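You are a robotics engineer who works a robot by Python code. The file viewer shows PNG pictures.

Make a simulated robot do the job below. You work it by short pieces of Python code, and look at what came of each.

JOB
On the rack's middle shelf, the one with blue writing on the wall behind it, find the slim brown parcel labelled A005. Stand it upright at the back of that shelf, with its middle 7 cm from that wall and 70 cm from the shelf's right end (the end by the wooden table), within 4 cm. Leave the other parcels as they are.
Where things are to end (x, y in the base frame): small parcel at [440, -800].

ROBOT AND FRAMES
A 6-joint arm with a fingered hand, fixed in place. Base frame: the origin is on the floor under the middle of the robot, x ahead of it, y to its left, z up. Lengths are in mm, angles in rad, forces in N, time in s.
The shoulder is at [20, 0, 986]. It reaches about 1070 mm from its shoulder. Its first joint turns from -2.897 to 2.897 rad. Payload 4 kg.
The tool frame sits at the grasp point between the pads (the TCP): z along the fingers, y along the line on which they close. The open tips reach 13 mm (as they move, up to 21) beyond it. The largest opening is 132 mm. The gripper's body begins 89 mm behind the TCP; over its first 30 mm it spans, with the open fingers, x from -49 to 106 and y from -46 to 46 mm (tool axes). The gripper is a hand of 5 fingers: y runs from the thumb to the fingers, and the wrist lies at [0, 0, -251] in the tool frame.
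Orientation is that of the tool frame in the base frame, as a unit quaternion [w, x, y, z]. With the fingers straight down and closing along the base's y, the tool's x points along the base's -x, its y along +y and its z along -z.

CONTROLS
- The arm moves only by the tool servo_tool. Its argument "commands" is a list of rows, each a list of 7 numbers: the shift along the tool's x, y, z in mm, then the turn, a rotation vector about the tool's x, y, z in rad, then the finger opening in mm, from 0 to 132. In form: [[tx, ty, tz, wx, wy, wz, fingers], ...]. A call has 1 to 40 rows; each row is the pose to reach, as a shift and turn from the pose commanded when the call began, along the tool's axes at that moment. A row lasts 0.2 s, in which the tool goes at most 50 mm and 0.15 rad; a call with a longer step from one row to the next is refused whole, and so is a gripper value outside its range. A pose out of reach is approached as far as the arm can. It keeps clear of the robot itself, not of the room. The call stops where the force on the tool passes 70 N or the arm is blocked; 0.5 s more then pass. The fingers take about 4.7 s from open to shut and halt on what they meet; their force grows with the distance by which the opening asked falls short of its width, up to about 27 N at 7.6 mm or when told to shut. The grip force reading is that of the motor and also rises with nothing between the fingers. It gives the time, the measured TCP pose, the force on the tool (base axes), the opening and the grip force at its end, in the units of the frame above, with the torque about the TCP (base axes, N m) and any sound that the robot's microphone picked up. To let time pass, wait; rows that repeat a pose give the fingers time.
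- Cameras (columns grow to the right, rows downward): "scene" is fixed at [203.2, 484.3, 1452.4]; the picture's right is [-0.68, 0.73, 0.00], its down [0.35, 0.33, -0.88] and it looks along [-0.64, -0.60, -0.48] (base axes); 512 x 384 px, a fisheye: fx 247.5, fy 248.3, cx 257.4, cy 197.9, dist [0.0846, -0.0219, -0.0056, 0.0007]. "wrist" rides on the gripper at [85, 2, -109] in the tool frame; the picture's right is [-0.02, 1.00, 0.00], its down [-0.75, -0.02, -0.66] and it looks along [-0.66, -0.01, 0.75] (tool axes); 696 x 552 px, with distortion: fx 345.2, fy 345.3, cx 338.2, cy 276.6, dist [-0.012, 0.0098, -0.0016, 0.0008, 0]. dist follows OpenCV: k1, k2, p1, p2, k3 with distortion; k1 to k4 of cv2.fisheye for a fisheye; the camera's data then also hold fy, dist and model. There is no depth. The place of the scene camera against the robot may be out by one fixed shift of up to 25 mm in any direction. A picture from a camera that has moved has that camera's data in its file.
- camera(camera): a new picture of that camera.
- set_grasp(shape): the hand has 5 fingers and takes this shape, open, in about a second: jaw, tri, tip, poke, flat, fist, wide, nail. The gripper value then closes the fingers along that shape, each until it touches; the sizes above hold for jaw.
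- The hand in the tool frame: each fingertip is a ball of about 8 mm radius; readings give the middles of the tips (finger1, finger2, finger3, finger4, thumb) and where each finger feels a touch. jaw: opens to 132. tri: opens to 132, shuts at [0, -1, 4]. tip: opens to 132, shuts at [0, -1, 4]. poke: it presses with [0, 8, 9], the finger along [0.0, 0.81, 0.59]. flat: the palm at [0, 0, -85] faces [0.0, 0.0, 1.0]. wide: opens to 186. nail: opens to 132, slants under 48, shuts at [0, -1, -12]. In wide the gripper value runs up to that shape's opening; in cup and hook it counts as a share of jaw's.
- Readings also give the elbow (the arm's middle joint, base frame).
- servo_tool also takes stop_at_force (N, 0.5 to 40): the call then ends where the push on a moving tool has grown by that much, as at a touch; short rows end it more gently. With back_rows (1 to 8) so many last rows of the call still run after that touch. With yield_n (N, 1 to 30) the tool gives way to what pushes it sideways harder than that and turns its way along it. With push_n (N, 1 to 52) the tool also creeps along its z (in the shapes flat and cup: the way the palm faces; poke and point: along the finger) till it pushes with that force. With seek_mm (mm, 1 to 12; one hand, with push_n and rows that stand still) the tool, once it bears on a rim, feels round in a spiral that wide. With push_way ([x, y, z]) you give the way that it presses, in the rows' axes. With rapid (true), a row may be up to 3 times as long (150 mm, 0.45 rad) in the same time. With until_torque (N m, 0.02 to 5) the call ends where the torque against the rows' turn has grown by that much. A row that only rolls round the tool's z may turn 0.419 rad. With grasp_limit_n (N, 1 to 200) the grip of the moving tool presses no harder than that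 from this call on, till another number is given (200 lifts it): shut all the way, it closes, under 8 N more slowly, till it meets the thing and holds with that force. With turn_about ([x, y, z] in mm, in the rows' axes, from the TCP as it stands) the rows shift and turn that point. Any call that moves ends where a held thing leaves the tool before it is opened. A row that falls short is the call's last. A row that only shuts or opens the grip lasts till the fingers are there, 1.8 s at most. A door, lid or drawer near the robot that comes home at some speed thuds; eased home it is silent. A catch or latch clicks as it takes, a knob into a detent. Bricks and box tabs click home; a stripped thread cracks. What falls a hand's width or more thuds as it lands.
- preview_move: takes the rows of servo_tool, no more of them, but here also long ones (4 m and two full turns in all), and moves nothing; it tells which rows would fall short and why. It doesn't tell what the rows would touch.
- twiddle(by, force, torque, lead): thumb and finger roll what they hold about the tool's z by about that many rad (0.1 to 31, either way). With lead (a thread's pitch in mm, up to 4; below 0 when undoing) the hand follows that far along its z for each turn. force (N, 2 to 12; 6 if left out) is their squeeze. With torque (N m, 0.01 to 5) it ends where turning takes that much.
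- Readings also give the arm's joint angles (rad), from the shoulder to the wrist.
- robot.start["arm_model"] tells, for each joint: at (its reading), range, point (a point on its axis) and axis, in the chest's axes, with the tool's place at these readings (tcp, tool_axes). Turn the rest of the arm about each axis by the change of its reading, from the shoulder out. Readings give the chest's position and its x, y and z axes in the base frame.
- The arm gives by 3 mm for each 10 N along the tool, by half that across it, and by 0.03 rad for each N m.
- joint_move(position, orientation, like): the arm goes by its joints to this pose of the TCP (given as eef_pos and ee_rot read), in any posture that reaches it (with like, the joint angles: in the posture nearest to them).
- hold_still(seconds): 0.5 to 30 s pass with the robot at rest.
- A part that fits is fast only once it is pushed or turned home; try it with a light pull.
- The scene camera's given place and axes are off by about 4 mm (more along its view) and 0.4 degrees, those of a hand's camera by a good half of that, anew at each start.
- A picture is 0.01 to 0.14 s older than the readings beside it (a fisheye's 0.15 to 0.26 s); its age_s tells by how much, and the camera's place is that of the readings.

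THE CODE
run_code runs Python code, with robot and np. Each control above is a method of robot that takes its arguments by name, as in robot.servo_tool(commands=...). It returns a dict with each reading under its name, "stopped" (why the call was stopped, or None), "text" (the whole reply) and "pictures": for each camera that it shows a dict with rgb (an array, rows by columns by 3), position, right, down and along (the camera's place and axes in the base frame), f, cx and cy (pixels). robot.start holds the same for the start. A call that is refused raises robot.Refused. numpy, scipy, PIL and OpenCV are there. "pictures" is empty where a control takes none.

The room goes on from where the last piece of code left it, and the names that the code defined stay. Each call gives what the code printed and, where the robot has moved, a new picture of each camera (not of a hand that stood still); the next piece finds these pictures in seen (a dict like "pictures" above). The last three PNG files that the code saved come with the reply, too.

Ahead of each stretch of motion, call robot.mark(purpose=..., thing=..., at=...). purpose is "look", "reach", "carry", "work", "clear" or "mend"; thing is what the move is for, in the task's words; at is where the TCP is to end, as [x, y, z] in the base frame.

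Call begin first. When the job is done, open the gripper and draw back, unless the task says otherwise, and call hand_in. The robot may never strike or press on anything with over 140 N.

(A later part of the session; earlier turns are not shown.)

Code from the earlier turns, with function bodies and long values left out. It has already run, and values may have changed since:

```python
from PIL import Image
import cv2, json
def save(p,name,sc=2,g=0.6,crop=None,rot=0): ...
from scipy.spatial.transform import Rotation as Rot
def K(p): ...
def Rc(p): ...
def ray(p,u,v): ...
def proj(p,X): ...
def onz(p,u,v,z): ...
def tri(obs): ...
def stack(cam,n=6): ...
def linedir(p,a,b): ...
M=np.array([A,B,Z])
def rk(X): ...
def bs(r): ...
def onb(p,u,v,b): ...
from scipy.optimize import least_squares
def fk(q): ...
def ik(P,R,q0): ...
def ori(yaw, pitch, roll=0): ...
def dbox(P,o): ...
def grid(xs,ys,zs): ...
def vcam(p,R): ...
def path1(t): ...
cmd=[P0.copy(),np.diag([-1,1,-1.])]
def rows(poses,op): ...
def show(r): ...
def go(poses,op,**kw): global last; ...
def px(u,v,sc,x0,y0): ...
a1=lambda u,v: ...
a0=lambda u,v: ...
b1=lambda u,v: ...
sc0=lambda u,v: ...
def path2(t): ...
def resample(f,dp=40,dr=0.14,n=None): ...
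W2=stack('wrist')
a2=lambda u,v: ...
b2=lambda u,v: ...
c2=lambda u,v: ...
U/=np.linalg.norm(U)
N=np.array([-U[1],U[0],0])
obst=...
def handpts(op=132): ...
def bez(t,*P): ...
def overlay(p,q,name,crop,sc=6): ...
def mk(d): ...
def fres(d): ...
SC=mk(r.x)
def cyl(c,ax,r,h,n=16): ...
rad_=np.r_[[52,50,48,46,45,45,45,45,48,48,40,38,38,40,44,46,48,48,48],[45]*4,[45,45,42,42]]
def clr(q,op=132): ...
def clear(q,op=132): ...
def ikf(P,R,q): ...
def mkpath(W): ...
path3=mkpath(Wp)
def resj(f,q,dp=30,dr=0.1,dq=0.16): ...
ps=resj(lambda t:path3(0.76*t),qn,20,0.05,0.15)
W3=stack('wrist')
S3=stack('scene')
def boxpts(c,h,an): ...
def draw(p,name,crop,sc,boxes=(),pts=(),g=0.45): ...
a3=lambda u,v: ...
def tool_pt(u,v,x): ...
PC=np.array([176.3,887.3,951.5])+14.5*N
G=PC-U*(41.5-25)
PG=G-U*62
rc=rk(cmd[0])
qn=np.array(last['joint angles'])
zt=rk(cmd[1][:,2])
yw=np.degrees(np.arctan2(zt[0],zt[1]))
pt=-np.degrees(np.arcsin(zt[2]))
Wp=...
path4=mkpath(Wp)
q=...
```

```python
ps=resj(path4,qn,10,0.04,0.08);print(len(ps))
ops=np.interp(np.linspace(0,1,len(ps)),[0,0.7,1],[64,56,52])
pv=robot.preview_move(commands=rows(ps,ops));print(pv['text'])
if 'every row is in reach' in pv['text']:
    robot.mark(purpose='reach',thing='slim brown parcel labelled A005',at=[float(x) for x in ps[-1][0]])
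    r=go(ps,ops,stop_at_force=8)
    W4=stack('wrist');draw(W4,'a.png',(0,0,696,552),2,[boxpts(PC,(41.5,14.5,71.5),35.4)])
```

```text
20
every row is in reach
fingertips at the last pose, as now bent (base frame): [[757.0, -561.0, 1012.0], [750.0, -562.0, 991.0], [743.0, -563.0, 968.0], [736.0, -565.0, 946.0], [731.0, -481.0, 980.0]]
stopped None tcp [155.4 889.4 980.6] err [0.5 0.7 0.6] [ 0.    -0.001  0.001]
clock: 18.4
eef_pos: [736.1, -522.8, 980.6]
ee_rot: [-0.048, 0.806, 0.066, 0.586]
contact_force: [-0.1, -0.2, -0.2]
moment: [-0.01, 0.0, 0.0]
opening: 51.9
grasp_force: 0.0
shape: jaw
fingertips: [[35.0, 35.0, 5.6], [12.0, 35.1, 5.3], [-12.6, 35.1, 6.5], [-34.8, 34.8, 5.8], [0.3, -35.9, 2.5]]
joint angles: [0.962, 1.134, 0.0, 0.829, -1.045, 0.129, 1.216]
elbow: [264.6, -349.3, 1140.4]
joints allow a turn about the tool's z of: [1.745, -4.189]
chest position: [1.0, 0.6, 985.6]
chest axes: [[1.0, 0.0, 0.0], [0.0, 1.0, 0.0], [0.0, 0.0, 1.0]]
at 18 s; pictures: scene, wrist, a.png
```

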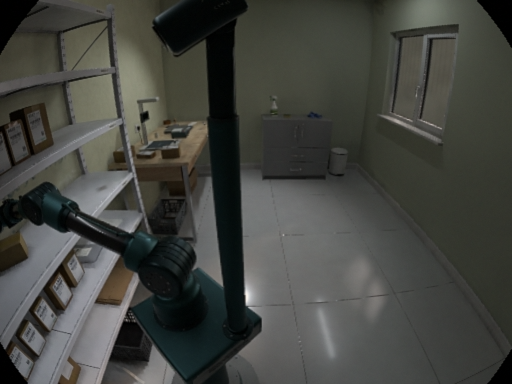

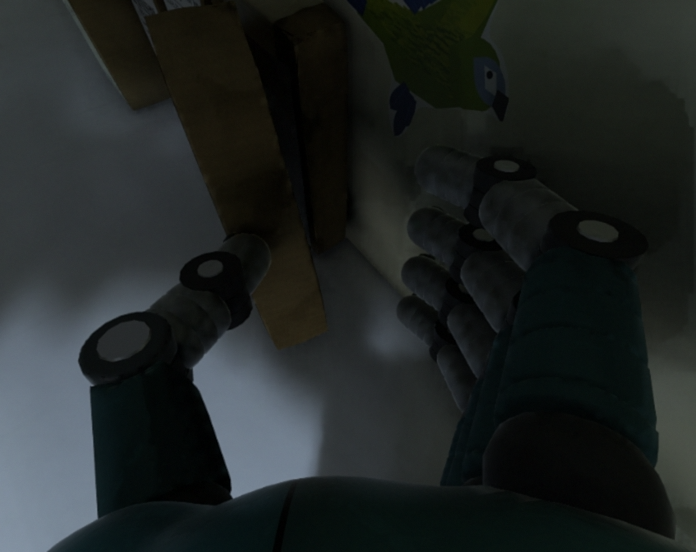

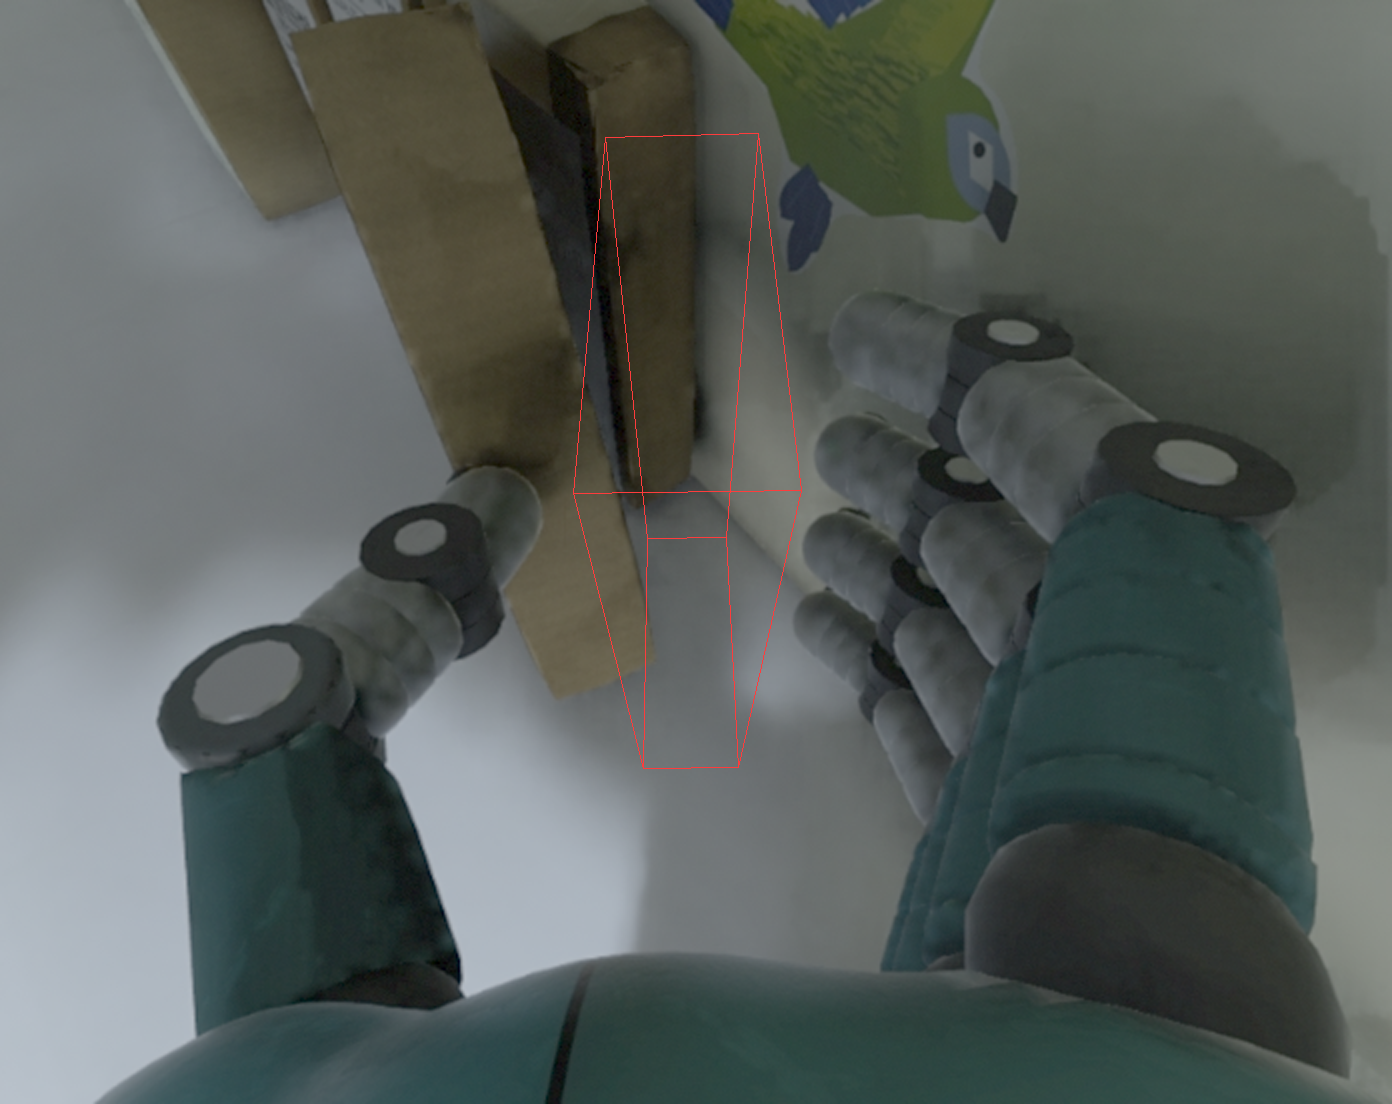

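```python
W4=stack('wrist',10)
draw(W4,'a.png',(100,0,400,380),4,g=0.4)
a4=lambda u,v:px(u,v,2,0,0)
uv=[a4(557,698),a4(655,660),a4(470,3),a4(290,33)]
for k in uv[:2]: print(rk(onz(W4,*k,880)))
def fr(x,w=28):
    R=Rot.from_rotvec(x[3:]).as_matrix();L=np.array([[-41.5,-w/2,-71.5],[-41.5,w/2,-71.5],[-41.5,w/2,71.5],[-41.5,-w/2,71.5]])
    return (proj(W4,(L@R.T+x[:3])@M)-np.array(uv)).ravel()
for an in (0,0.3,0.6,1):
    r=least_squares(fr,[210,890,951,0,0,an]);R=Rot.from_rotvec(r.x[3:]).as_matrix();print(r.x,r.fun.round(1));print(R)
print(np.array([r.x[:3]+R@(np.array([i,j,k])*[41.5,14,71.5]) for i in(-1,1) for j in(-1,1) for k in(-1,1)]).round())
print('thumb',rk(cmd[0]+cmd[1]@last['fingertips'][4]))
print({k:v for k,v in last.items() if k not in('pictures','text')})
```

```text
[177.127 853.285 880.   ]
[169.238 886.426 880.   ]
[226.677 880.456 963.033  -0.065   0.479   0.203] [-0.2  0.5 -0.3 -0.4 -0.1 -0.9  0.3  0.8]
[[ 0.868 -0.209  0.451]
 [ 0.178  0.978  0.11 ]
 [-0.464 -0.015  0.886]]
[226.677 880.456 963.033  -0.065   0.479   0.203] [-0.2  0.5 -0.3 -0.4 -0.1 -0.9  0.3  0.8]
[[ 0.868 -0.209  0.451]
 [ 0.178  0.978  0.11 ]
 [-0.464 -0.015  0.886]]
[226.677 880.456 963.033  -0.065   0.479   0.203] [-0.2  0.5 -0.3 -0.4 -0.1 -0.9  0.3  0.8]
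[[ 0.868 -0.209  0.451]
 [ 0.178  0.978  0.11 ]
 [-0.464 -0.015  0.886]]
[226.677 880.456 963.033  -0.065   0.479   0.203] [-0.2  0.5 -0.3 -0.4 -0.1 -0.9  0.3  0.8]
[[ 0.868 -0.209  0.451]
 [ 0.178  0.978  0.11 ]
 [-0.464 -0.015  0.886]]
[[ 161.  852.  919.]
 [ 226.  867. 1046.]
 [ 155.  879.  919.]
 [ 220.  895. 1045.]
 [ 233.  866.  881.]
 [ 298.  882. 1007.]
 [ 228.  894.  880.]
 [ 292.  909. 1007.]]
thumb [177.259 861.715 979.513]
{'stopped': None, 'clock': 18.4, 'eef_pos': [736.1, -522.8, 980.6], 'ee_rot': [-0.048, 0.806, 0.066, 0.586], 'contact_force': [-0.1, -0.2, -0.2], 'moment': [-0.01, 0.0, 0.0], 'opening': 51.9, 'grasp_force': 0.0, 'shape': 'jaw', 'fingertips': [[35.0, 35.0, 5.6], [12.0, 35.1, 5.3], [-12.6, 35.1, 6.5], [-34.8, 34.8, 5.8], [0.3, -35.9, 2.5]], 'joint angles': [0.962, 1.134, 0.0, 0.829, -1.045, 0.129, 1.216], 'elbow': [264.6, -349.3, 1140.4], "joints allow a turn about the tool's z of": [1.745, -4.189], 'chest position': [1.0, 0.6, 985.6], 'chest axes': [[1.0, 0.0, 0.0], [0.0, 1.0, 0.0], [0.0, 0.0, 1.0]]}
at 18 s; pictures: a.png
```

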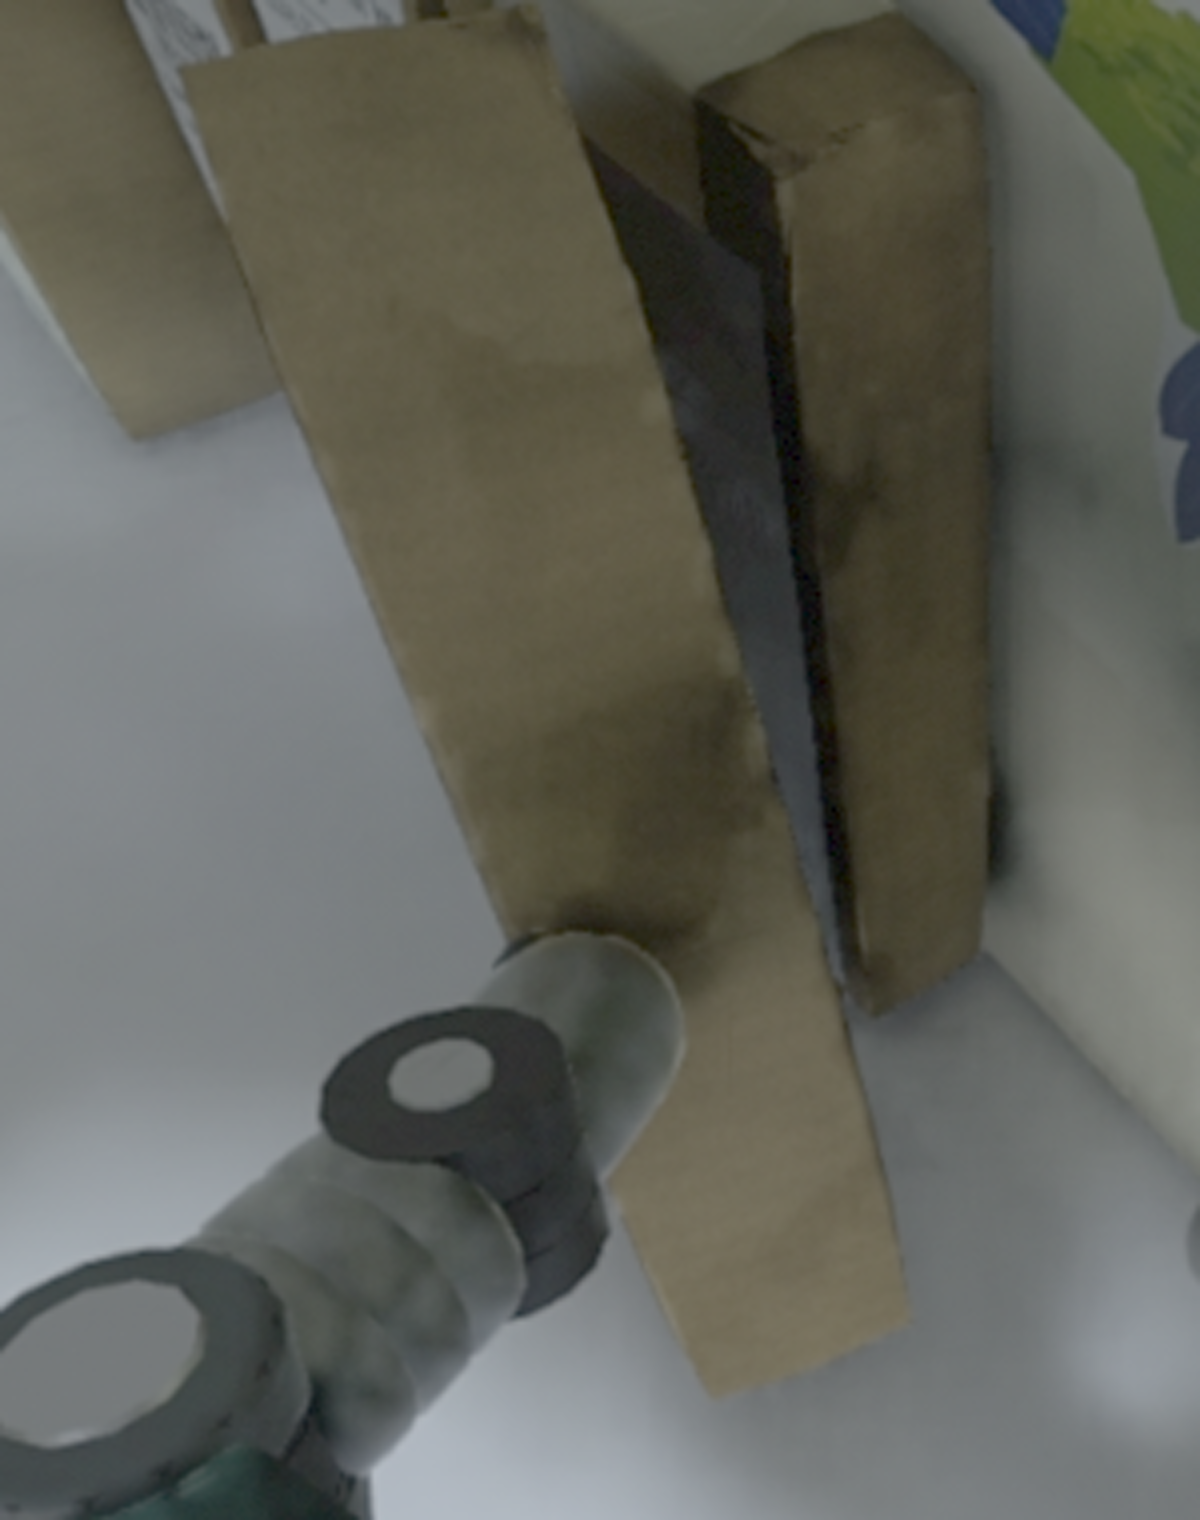

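```python
def clr(q,op=132):
    p,R,pts,ax=fk(q);H=(handpts(op)@R.T+p)@M.T
    arm=np.r_[np.linspace(pts[3],pts[4],19),np.linspace(pts[4],pts[5],4),np.linspace(pts[5],pts[6],4)]@M.T
    cy=np.r_[cyl(pts[3],ax[3],55,58,32),cyl(pts[4],ax[4],44,52),cyl(pts[5],ax[5],38,46)]@M.T
    return {k:(dbox(H,o).min(),min((dbox(arm,o)-rad_).min(),dbox(cy,o).min())) for k,o in obst.items()}
obst['A']=((190,872,951.5),(42,15,72),11.6)
qn=np.array(last['joint angles']);rc=rk(cmd[0]);U2=np.array([0.98,0.2,0])
Wp=[[*rc,54.6,18],[*(rc-U2*24)[:2],996,54.6,15.5],[*(rc-U2*50)[:2],1009,54.6,12.5]]
path5=mkpath(Wp);q=qn
for t in np.linspace(0,1,9):
    p,R=path5(t);q,e=ikf(p,R,q);print(round(t,2),rk(p).round(),rk(p+R@[0,-36,2.5]).round(),q.round(2),round(e),clear(q,52))
```

```text
0.0 [154. 890. 980.] [177. 862. 979.] [ 0.96  1.13  0.    0.83 -1.05  0.13  1.21] 0 {'shelf': (53, 113), 'upper': (60, 31), 'wall': (10, 113), 'box': (23, 29), 'A': (-14, 108), 'T': (60, 204)}
0.12 [149. 888. 984.] [172. 860. 984.] [ 0.97  1.13  0.    0.84 -1.06  0.12  1.21] 0 {'shelf': (57, 115), 'upper': (57, 30), 'wall': (11, 114), 'box': (20, 31), 'A': (-14, 115), 'T': (65, 210)}
0.25 [143. 887. 988.] [166. 859. 988.] [ 0.98  1.13  0.    0.84 -1.07  0.12  1.21] 0 {'shelf': (61, 117), 'upper': (54, 29), 'wall': (13, 116), 'box': (18, 33), 'A': (-14, 121), 'T': (70, 217)}
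0.38 [137. 886. 992.] [160. 858. 992.] [ 0.99  1.13  0.    0.84 -1.09  0.11  1.21] 0 {'shelf': (65, 119), 'upper': (51, 29), 'wall': (14, 117), 'box': (18, 35), 'A': (-14, 128), 'T': (76, 223)}
0.5 [131. 885. 996.] [154. 857. 995.] [ 1.    1.13  0.    0.84 -1.1   0.1   1.21] 0 {'shelf': (69, 121), 'upper': (49, 29), 'wall': (16, 119), 'box': (18, 37), 'A': (-12, 135), 'T': (81, 230)}
0.62 [ 125.  883. 1000.] [147. 856. 999.] [ 1.01  1.12  0.    0.84 -1.11  0.09  1.21] 0 {'shelf': (72, 122), 'upper': (46, 29), 'wall': (17, 121), 'box': (20, 38), 'A': (-8, 142), 'T': (87, 236)}
0.75 [ 118.  882. 1003.] [ 141.  854. 1002.] [ 1.03  1.13  0.    0.84 -1.13  0.09  1.21] 0 {'shelf': (76, 123), 'upper': (45, 29), 'wall': (19, 122), 'box': (21, 39), 'A': (-1, 149), 'T': (93, 243)}
0.88 [ 112.  881. 1006.] [ 135.  853. 1005.] [ 1.04  1.13  0.    0.84 -1.14  0.08  1.2 ] 0 {'shelf': (79, 124), 'upper': (43, 30), 'wall': (20, 124), 'box': (19, 40), 'A': (5, 156), 'T': (99, 250)}
1.0 [ 105.  880. 1009.] [ 128.  852. 1008.] [ 1.05  1.13  0.    0.84 -1.16  0.07  1.2 ] 0 {'shelf': (82, 125), 'upper': (42, 31), 'wall': (22, 126), 'box': (19, 41), 'A': (11, 163), 'T': (105, 257)}
at 18 s; pictures: none, as the robot has not moved
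```

```python
ps=resj(path5,qn,3.2,0.04,0.08);print(len(ps))
robot.mark(purpose='mend',thing='slim brown parcel labelled A005',at=[float(x) for x in ps[-1][0]])
r=go(ps,52)
W5=stack('wrist');draw(W5,'a.png',(0,0,696,552),2,[boxpts((190,872,951.5),(41.5,14.5,71.5),11.6)])
```

```text
20
stopped None tcp [ 105.2  878.9 1009.8] err [-0.6  0.3  0.8] [ 0.     0.007 -0.   ]
clock: 22.8
eef_pos: [693.1, -550.6, 1009.8]
ee_rot: [-0.051, 0.779, 0.063, 0.621]
contact_force: [0.5, 0.0, 0.0]
moment: [0.01, -0.04, 0.0]
opening: 51.7
grasp_force: 0.1
shape: jaw
fingertips: [[35.0, 35.0, 5.6], [12.0, 35.1, 5.3], [-12.6, 35.1, 6.5], [-34.8, 34.8, 5.8], [0.3, -35.9, 2.5]]
joint angles: [1.045, 1.124, 0.0, 0.841, -1.152, 0.072, 1.204]
elbow: [233.7, -369.1, 1146.8]
joints allow a turn about the tool's z of: [1.745, -4.189]
chest position: [1.0, 0.6, 985.6]
chest axes: [[1.0, 0.0, 0.0], [0.0, 1.0, 0.0], [0.0, 0.0, 1.0]]
at 23 s; pictures: scene, wrist, a.png
```

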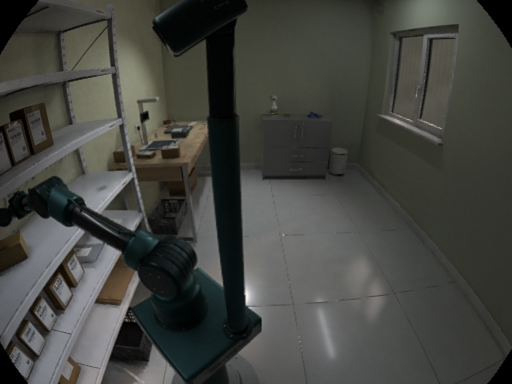

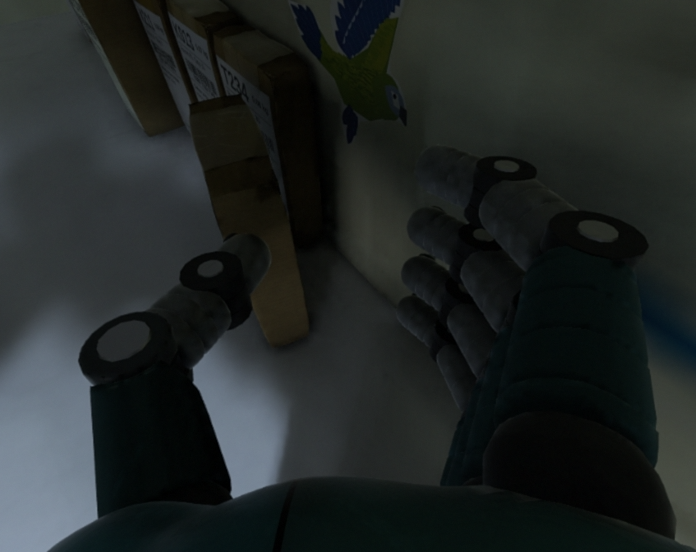

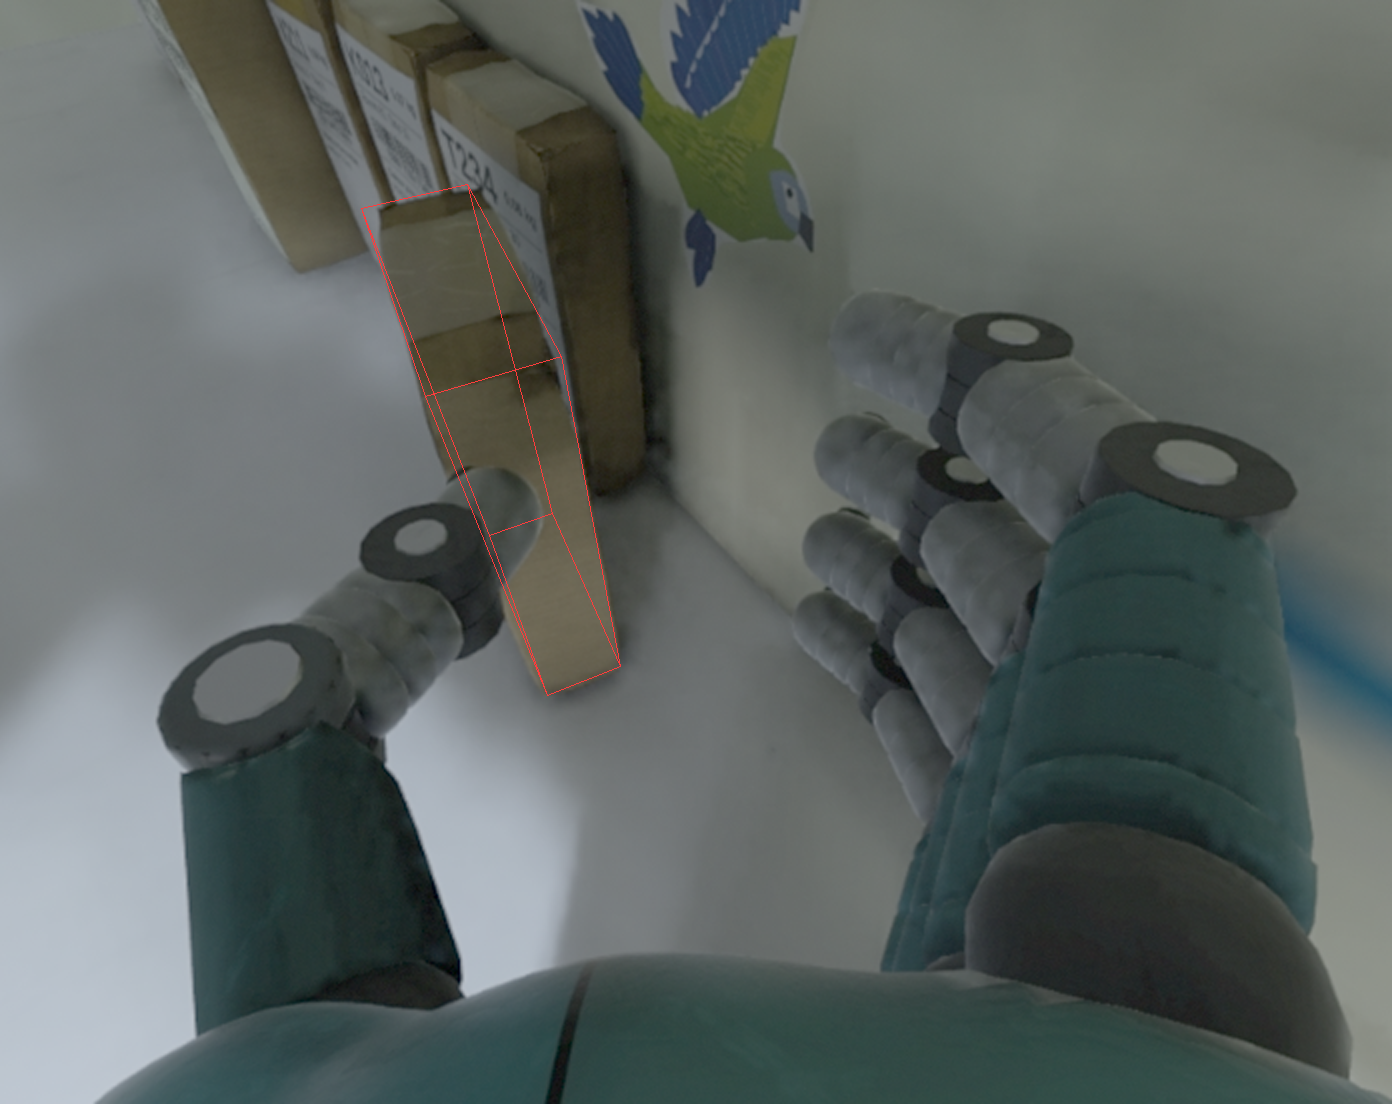

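```python
uv=[a4(547,697),a4(621,668),a4(556,362),a4(425,402),a4(380,207),a4(483,187)]
L=np.array([[-1,-1,-1],[-1,1,-1],[-1,1,1],[-1,-1,1],[1,-1,1],[1,1,1]])*[41.5,14,71.5]
def fr(x): return (proj(W5,(L@Rot.from_rotvec([0,0,np.radians(x[2])]).as_matrix().T+[x[0],x[1],951.5])@M)-np.array(uv)).ravel()
r=least_squares(fr,[190,872,12]);print(r.x,r.fun.round(1))
PC=np.array([*r.x[:2],951.5]);an=r.x[2];obst['A']=(tuple(PC),(42,15,72),an)
U=np.array([np.cos(np.radians(an)),np.sin(np.radians(an)),0]);N=np.array([-U[1],U[0],0])
PG=PC-N*62;PG[2]=975
qn=np.array(last['joint angles']);rc=rk(cmd[0])
Wp=[[*rc,54.6,12.5],[97,860,1027,54.6,6],[96,839,1036,48,1],[100,819,1040,39,-2],[114,796,1038,29,-2],[160,784,1010,8,2],[*PG,-an,6]]
path6=mkpath(Wp);q=qn
for t in np.linspace(0,1,21):
    p,R=path6(t);q,e=ikf(p,R,q);print(round(t,2),rk(p).round(),q.round(2),round(e),clear(q,np.interp(t,[0,0.3,0.9],[52,52,116])))
```

```text
[188.101 873.364  15.034] [-0.   0.1 -1.   2.2  1.5  1.2 -0.1 -1.8 -0.5 -0.9 -0.6 -1.1]
0.0 [ 105.  880. 1009.] [ 1.05  1.13  0.    0.84 -1.16  0.07  1.2 ] 0 {'shelf': (82, 125), 'upper': (42, 31), 'wall': (22, 126), 'box': (19, 41), 'A': (10, 162), 'T': (105, 257)}
0.05 [ 101.  873. 1017.] [ 1.06  1.11  0.    0.89 -1.18  0.02  1.17] 0 {'shelf': (90, 125), 'upper': (39, 29), 'wall': (30, 133), 'box': (21, 41), 'A': (17, 170), 'T': (113, 266)}
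0.1 [  98.  865. 1024.] [ 1.07  1.1   0.    0.94 -1.21 -0.03  1.13] 0 {'shelf': (97, 121), 'upper': (38, 28), 'wall': (39, 142), 'box': (22, 37), 'A': (24, 177), 'T': (121, 273)}
0.15 [  97.  856. 1029.] [ 1.08  1.08  0.    1.01 -1.23 -0.09  1.08] 0 {'shelf': (103, 114), 'upper': (39, 27), 'wall': (49, 152), 'box': (23, 31), 'A': (29, 182), 'T': (128, 279)}
0.2 [  96.  846. 1034.] [ 1.07  1.02  0.    1.17 -1.22 -0.2   0.99] 0 {'shelf': (105, 106), 'upper': (41, 19), 'wall': (60, 171), 'box': (22, 24), 'A': (33, 186), 'T': (133, 285)}
0.25 [  96.  836. 1037.] [ 1.07  0.97  0.    1.33 -1.19 -0.31  0.91] 0 {'shelf': (105, 99), 'upper': (43, 16), 'wall': (73, 191), 'box': (21, 20), 'A': (38, 190), 'T': (137, 289)}
0.3 [  98.  825. 1039.] [ 1.05  0.92  0.    1.47 -1.17 -0.44  0.83] 0 {'shelf': (103, 92), 'upper': (43, 18), 'wall': (84, 213), 'box': (19, 32), 'A': (42, 193), 'T': (141, 293)}
0.35 [ 102.  815. 1040.] [ 1.03  0.87  0.    1.59 -1.13 -0.54  0.79] 0 {'shelf': (103, 91), 'upper': (44, 21), 'wall': (94, 232), 'box': (20, 51), 'A': (48, 197), 'T': (143, 296)}
0.4 [ 107.  804. 1039.] [ 1.    0.83  0.    1.7  -1.08 -0.64  0.77] 0 {'shelf': (102, 90), 'upper': (44, 28), 'wall': (105, 250), 'box': (27, 68), 'A': (56, 201), 'T': (146, 299)}
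0.45 [ 114.  796. 1038.] [ 0.96  0.8   0.    1.77 -1.02 -0.74  0.77] 0 {'shelf': (101, 89), 'upper': (45, 35), 'wall': (114, 264), 'box': (29, 86), 'A': (62, 203), 'T': (147, 300)}
0.5 [ 121.  792. 1036.] [ 0.91  0.77  0.    1.83 -0.91 -0.83  0.82] 0 {'shelf': (99, 87), 'upper': (48, 41), 'wall': (119, 274), 'box': (27, 103), 'A': (65, 202), 'T': (144, 297)}
0.55 [ 130.  789. 1031.] [ 0.85  0.74  0.    1.88 -0.76 -0.92  0.93] 0 {'shelf': (96, 87), 'upper': (51, 41), 'wall': (124, 283), 'box': (29, 120), 'A': (65, 201), 'T': (140, 294)}
0.6 [ 140.  787. 1024.] [ 0.77  0.71  0.    1.92 -0.52 -0.99  1.12] 0 {'shelf': (92, 89), 'upper': (56, 40), 'wall': (130, 290), 'box': (35, 138), 'A': (63, 201), 'T': (136, 290)}
0.65 [ 150.  785. 1017.] [ 0.67  0.69  0.    1.94 -0.2  -1.03  1.4 ] 0 {'shelf': (86, 95), 'upper': (61, 39), 'wall': (134, 295), 'box': (45, 155), 'A': (61, 201), 'T': (132, 286)}
0.7 [ 159.  784. 1011.] [ 0.57  0.69  0.    1.94  0.14 -1.02  1.69] 0 {'shelf': (81, 92), 'upper': (65, 43), 'wall': (137, 298), 'box': (58, 170), 'A': (60, 202), 'T': (128, 282)}
0.75 [ 167.  785. 1005.] [ 0.48  0.72  0.    1.91  0.42 -0.97  1.93] 0 {'shelf': (77, 84), 'upper': (69, 53), 'wall': (140, 298), 'box': (68, 183), 'A': (59, 201), 'T': (123, 277)}
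0.8 [175. 787. 999.] [ 0.41  0.75  0.    1.88  0.62 -0.89  2.1 ] 0 {'shelf': (72, 76), 'upper': (73, 63), 'wall': (141, 296), 'box': (75, 194), 'A': (56, 200), 'T': (116, 271)}
0.85 [183. 792. 993.] [ 0.35  0.79  0.    1.82  0.75 -0.8   2.2 ] 0 {'shelf': (67, 72), 'upper': (77, 70), 'wall': (137, 291), 'box': (81, 204), 'A': (54, 198), 'T': (107, 263)}
0.9 [190. 798. 987.] [ 0.31  0.82  0.    1.76  0.84 -0.71  2.26] 0 {'shelf': (61, 68), 'upper': (81, 75), 'wall': (126, 284), 'box': (88, 212), 'A': (49, 195), 'T': (96, 254)}
0.95 [197. 805. 981.] [ 0.28  0.86  0.    1.68  0.91 -0.61  2.29] 0 {'shelf': (55, 64), 'upper': (86, 73), 'wall': (114, 275), 'box': (97, 221), 'A': (43, 191), 'T': (84, 245)}
1.0 [204. 813. 975.] [ 0.25  0.91  0.    1.59  0.96 -0.51  2.29] 0 {'shelf': (48, 61), 'upper': (90, 72), 'wall': (101, 263), 'box': (106, 229), 'A': (36, 185), 'T': (71, 233)}
at 23 s; pictures: none, as the robot has not moved
```

```python
ps=resj(path6,qn,12,0.06,0.15);print(len(ps))
ops=np.interp(np.linspace(0,1,len(ps)),[0,0.3,0.9],[52,52,118])
pv=robot.preview_move(commands=rows(ps,ops));print(pv['text'])
if 'every row is in reach' in pv['text']:
    robot.mark(purpose='mend',thing='slim brown parcel labelled A005',at=[float(x) for x in ps[-1][0]])
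    r=go(ps,ops)
    W6=stack('wrist');draw(W6,'a.png',(0,0,696,552),2,[boxpts(PC,(41.5,14.5,71.5),an)])
```

```text
28
every row is in reach
fingertips at the last pose, as now bent (base frame): [[691.0, -459.0, 1010.0], [690.0, -458.0, 987.0], [689.0, -456.0, 963.0], [688.0, -454.0, 940.0], [750.0, -419.0, 975.0]]
stopped None tcp [205.2 811.3 974.6] err [-0.8  2.3 -0.4] [-0.     0.    -0.002]
clock: 28.9
eef_pos: [716.6, -432.2, 974.6]
ee_rot: [0.337, 0.642, -0.374, 0.578]
contact_force: [0.6, -0.3, 0.4]
moment: [-0.01, 0.03, 0.0]
opening: 116.9
grasp_force: 0.1
shape: jaw
fingertips: [[35.2, 66.0, 5.4], [11.6, 66.9, 4.9], [-12.8, 66.7, 5.9], [-35.1, 66.9, 6.3], [0.0, -68.8, 3.2]]
joint angles: [0.248, 0.908, 0.0, 1.59, 0.963, -0.51, 2.292]
elbow: [392.4, -93.2, 1232.5]
joints allow a turn about the tool's z of: [0.698, -5.236]
chest position: [1.0, 0.6, 985.6]
chest axes: [[1.0, 0.0, 0.0], [0.0, 1.0, 0.0], [0.0, 0.0, 1.0]]
at 29 s; pictures: scene, wrist, a.png
```

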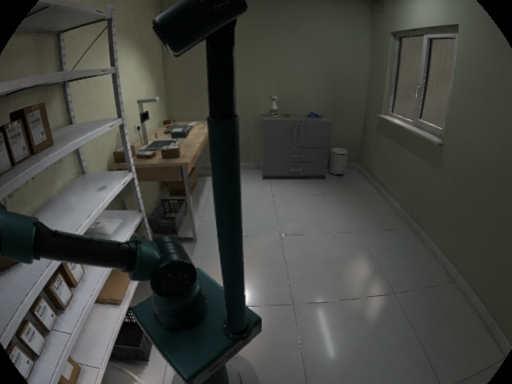

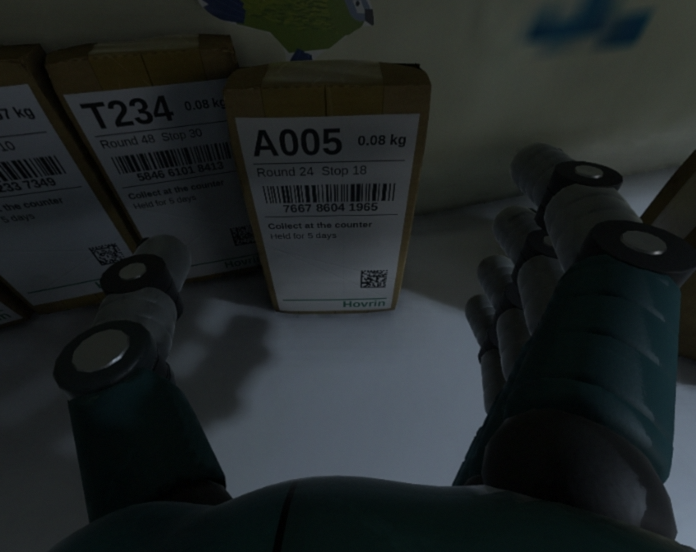

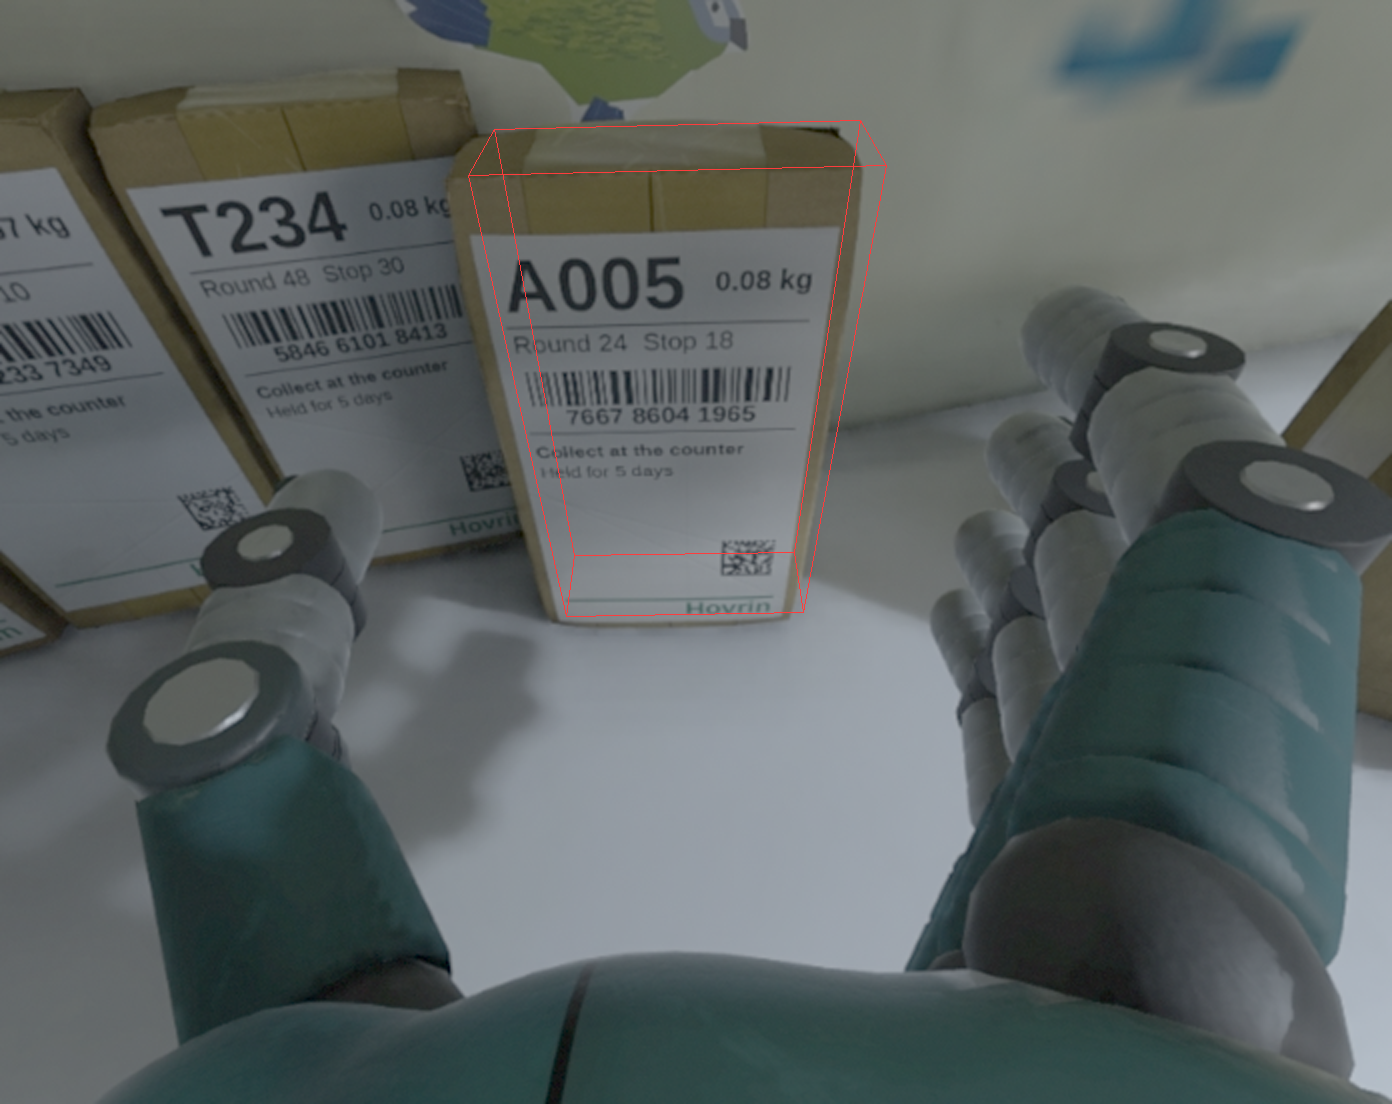

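```python
uv6=[a4(552,624),a4(791,620),a4(862,168),a4(446,182)]
L6=np.array([[1,-1,-1],[-1,-1,-1],[-1,-1,1],[1,-1,1]])*[41.5,14,71.5]
def fr2(x): return np.r_[fr(x)*0.6,(proj(W6,(L6@Rot.from_rotvec([0,0,np.radians(x[2])]).as_matrix().T+[x[0],x[1],951.5])@M)-np.array(uv6)).ravel()]
r=least_squares(fr2,[190,872,12]);print(r.x,r.fun.round(1))
PC=np.array([*r.x[:2],951.5]);an=r.x[2];obst['A']=(tuple(PC),(42,15,72),an)
U=np.array([np.cos(np.radians(an)),np.sin(np.radians(an)),0]);N=np.array([-U[1],U[0],0])
G=PC-N*3-U*1;G[2]=955
def ypr():
    zt=rk(cmd[1][:,2]);return np.degrees(np.arctan2(zt[0],zt[1])),-np.degrees(np.arcsin(zt[2]))
qn=np.array(last['joint angles']);rc=rk(cmd[0])
path7=mkpath([[*rc,*ypr()],[*(G-N*28)[:2],960,-an,4.5],[*G,-an,4]]);q=qn;ok=True
for t in np.linspace(0,1,6):
    p,R=path7(t);q,e=ikf(p,R,q);c=clear(q,116);print(round(t,2),rk(p).round(),q.round(2),round(e),c);ok&=min(min(v) for v in c.values())>=8
if ok and abs(an-15)<4:
    ps=resj(path7,qn,10,0.06,0.15)
    robot.mark(purpose='reach',thing='slim brown parcel labelled A005',at=[float(x) for x in ps[-1][0]])
    r=go(ps,118)
    W7=stack('wrist');draw(W7,'a.png',(0,0,696,552),2,[boxpts(PC,(41.5,14.5,71.5),an)])
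```

```text
[192.144 873.265  14.64 ] [-1.5 -2.3 -2.2 -1.1 -1.7 -2.3 -2.2 -4.2 -2.4 -2.2 -2.7 -2.3  1.6 -2.9
  0.9 -3.3  2.8 -1.1  0.8 -2.6]
0.0 [204. 813. 975.] [ 0.25  0.91  0.    1.59  0.96 -0.51  2.29] 0 {'shelf': (48, 61), 'upper': (90, 72), 'wall': (101, 263), 'box': (106, 229), 'A': (37, 184), 'T': (71, 233)}
0.2 [203. 824. 968.] [ 0.26  0.94  0.    1.55  0.95 -0.53  2.28] 0 {'shelf': (42, 51), 'upper': (99, 69), 'wall': (91, 253), 'box': (103, 221), 'A': (29, 173), 'T': (61, 223)}
0.4 [201. 835. 963.] [ 0.28  0.96  0.    1.52  0.94 -0.54  2.27] 0 {'shelf': (36, 44), 'upper': (106, 68), 'wall': (80, 242), 'box': (101, 213), 'A': (23, 162), 'T': (50, 212)}
0.6 [198. 846. 959.] [ 0.29  0.98  0.    1.48  0.93 -0.54  2.24] 0 {'shelf': (33, 39), 'upper': (110, 66), 'wall': (69, 231), 'box': (101, 206), 'A': (17, 151), 'T': (39, 201)}
0.8 [195. 858. 956.] [ 0.3   1.    0.    1.44  0.91 -0.54  2.22] 0 {'shelf': (30, 35), 'upper': (113, 64), 'wall': (57, 219), 'box': (101, 198), 'A': (16, 139), 'T': (27, 189)}
1.0 [192. 870. 955.] [ 0.32  1.02  0.    1.4   0.88 -0.54  2.19] 0 {'shelf': (29, 33), 'upper': (115, 62), 'wall': (45, 207), 'box': (102, 190), 'A': (16, 126), 'T': (15, 177)}
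stopped None tcp [191.9 870.5 954.7] err [ 0.3 -0.3 -0.3] [ 0.005  0.002 -0.002]
clock: 30.8
eef_pos: [748.8, -483.7, 954.7]
ee_rot: [0.34, 0.635, -0.367, 0.589]
contact_force: [-0.5, 0.2, -0.4]
moment: [0.0, -0.03, -0.03]
opening: 117.1
grasp_force: 0.0
shape: jaw
fingertips: [[35.2, 66.0, 5.4], [11.6, 66.9, 4.9], [-12.8, 66.7, 5.9], [-35.1, 66.9, 6.3], [0.0, -68.8, 3.2]]
joint angles: [0.318, 1.016, 0.0, 1.395, 0.878, -0.527, 2.183]
elbow: [408.1, -126.6, 1191.3]
joints allow a turn about the tool's z of: [0.698, -5.061]
chest position: [1.0, 0.6, 985.6]
chest axes: [[1.0, 0.0, 0.0], [0.0, 1.0, 0.0], [0.0, 0.0, 1.0]]
at 31 s; pictures: scene, wrist, a.png
```

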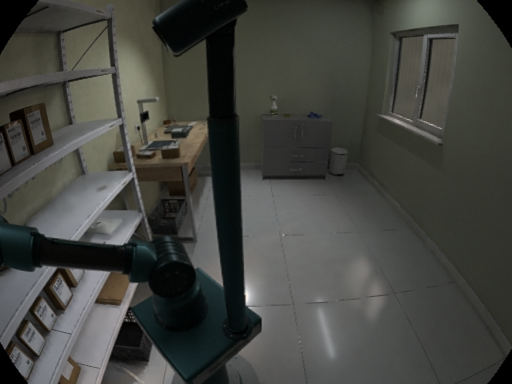

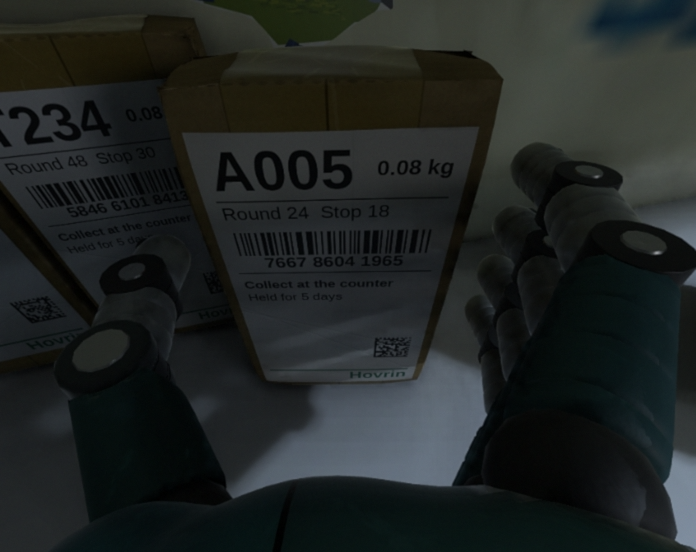

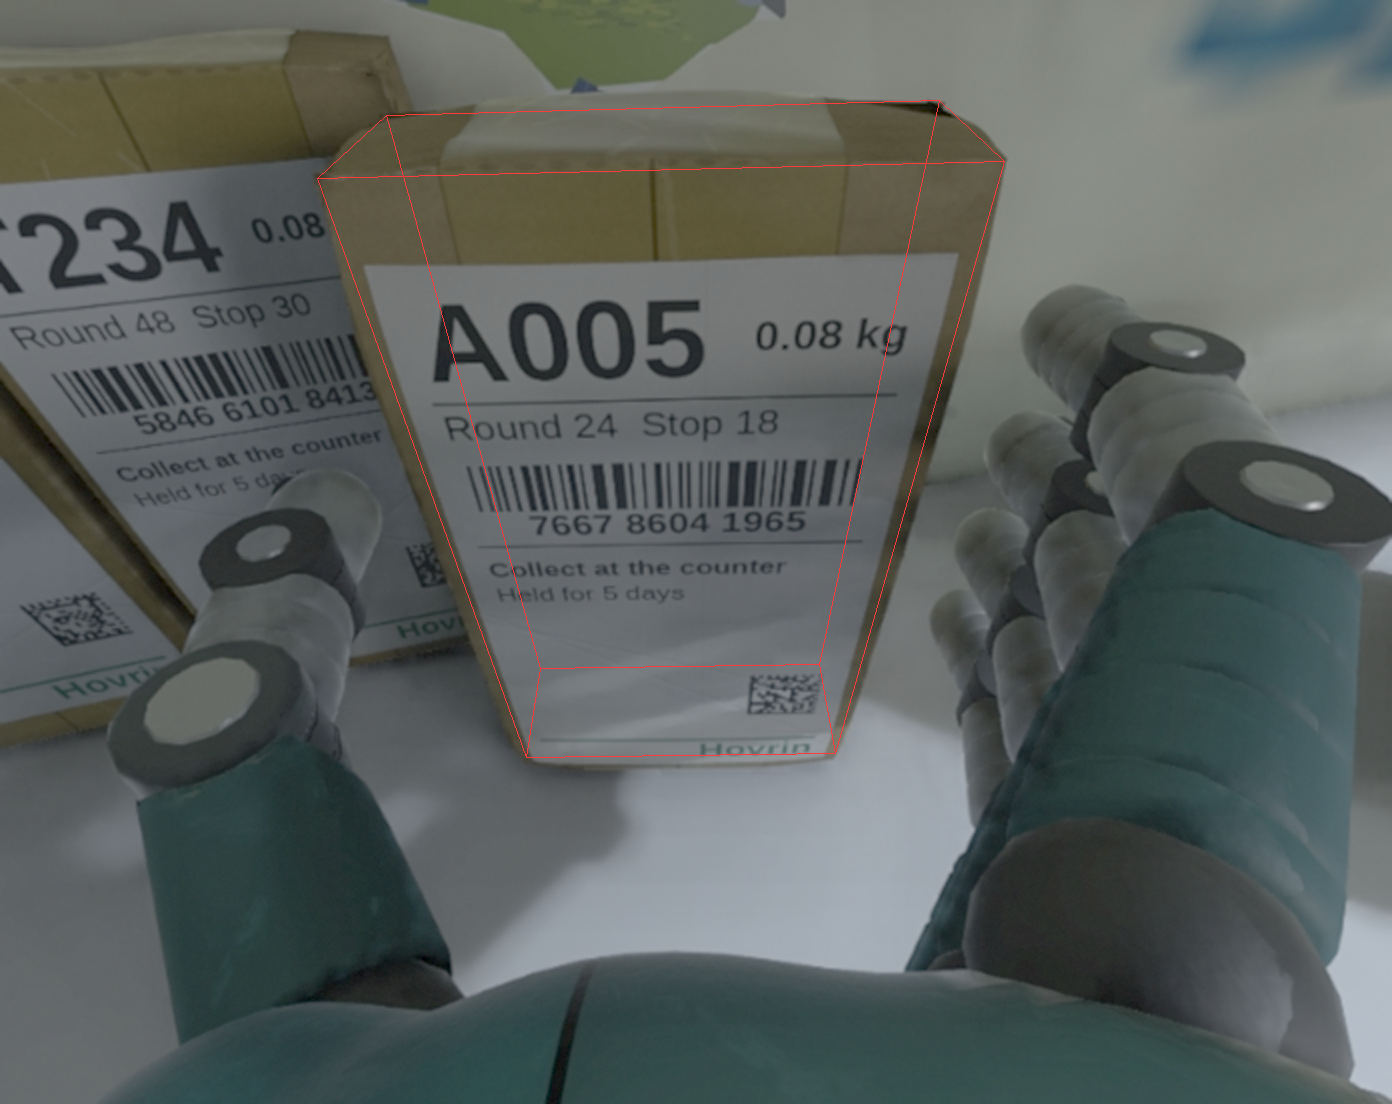

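```python
robot.mark(purpose='reach',thing='slim brown parcel labelled A005',at=[float(x) for x in cmd[0]])
r=go([(cmd[0].copy(),cmd[1].copy())],70,grasp_limit_n=10)
W8=stack('wrist');draw(W8,'a.png',(0,0,696,552),2,[boxpts(PC,(41.5,14.5,71.5),an)])
```

```text
stopped None tcp [192.1 870.2 954.8] err [ 0.2  0.1 -0.2] [ 0.004  0.001 -0.001]
clock: 32.6
eef_pos: [748.7, -483.3, 954.8]
ee_rot: [0.34, 0.635, -0.367, 0.59]
contact_force: [-0.1, -0.6, -0.2]
mean force: [-0.01, 0.01, 0.07]
moment: [-0.01, 0.02, -0.05]
opening: 78.7
grasp_force: 10.0
shape: jaw
fingertips: [[34.9, 45.2, 5.0], [11.6, 45.9, 5.0], [-11.9, 44.5, 4.3], [-35.7, 45.9, 4.9], [0.1, -55.6, 2.4]]
touch: [[35.5, 38.3, 6.4], [12.3, 38.9, 5.5], [-11.8, 38.9, 5.5], [-35.5, 38.8, 5.0], [-0.9, -46.8, -0.7]]
joint angles: [0.318, 1.016, 0.0, 1.396, 0.88, -0.529, 2.185]
elbow: [408.1, -126.6, 1191.3]
joints allow a turn about the tool's z of: [0.698, -5.061]
chest position: [1.0, 0.6, 985.6]
chest axes: [[1.0, 0.0, 0.0], [0.0, 1.0, 0.0], [0.0, 0.0, 1.0]]
at 33 s; pictures: scene, wrist, a.png
```

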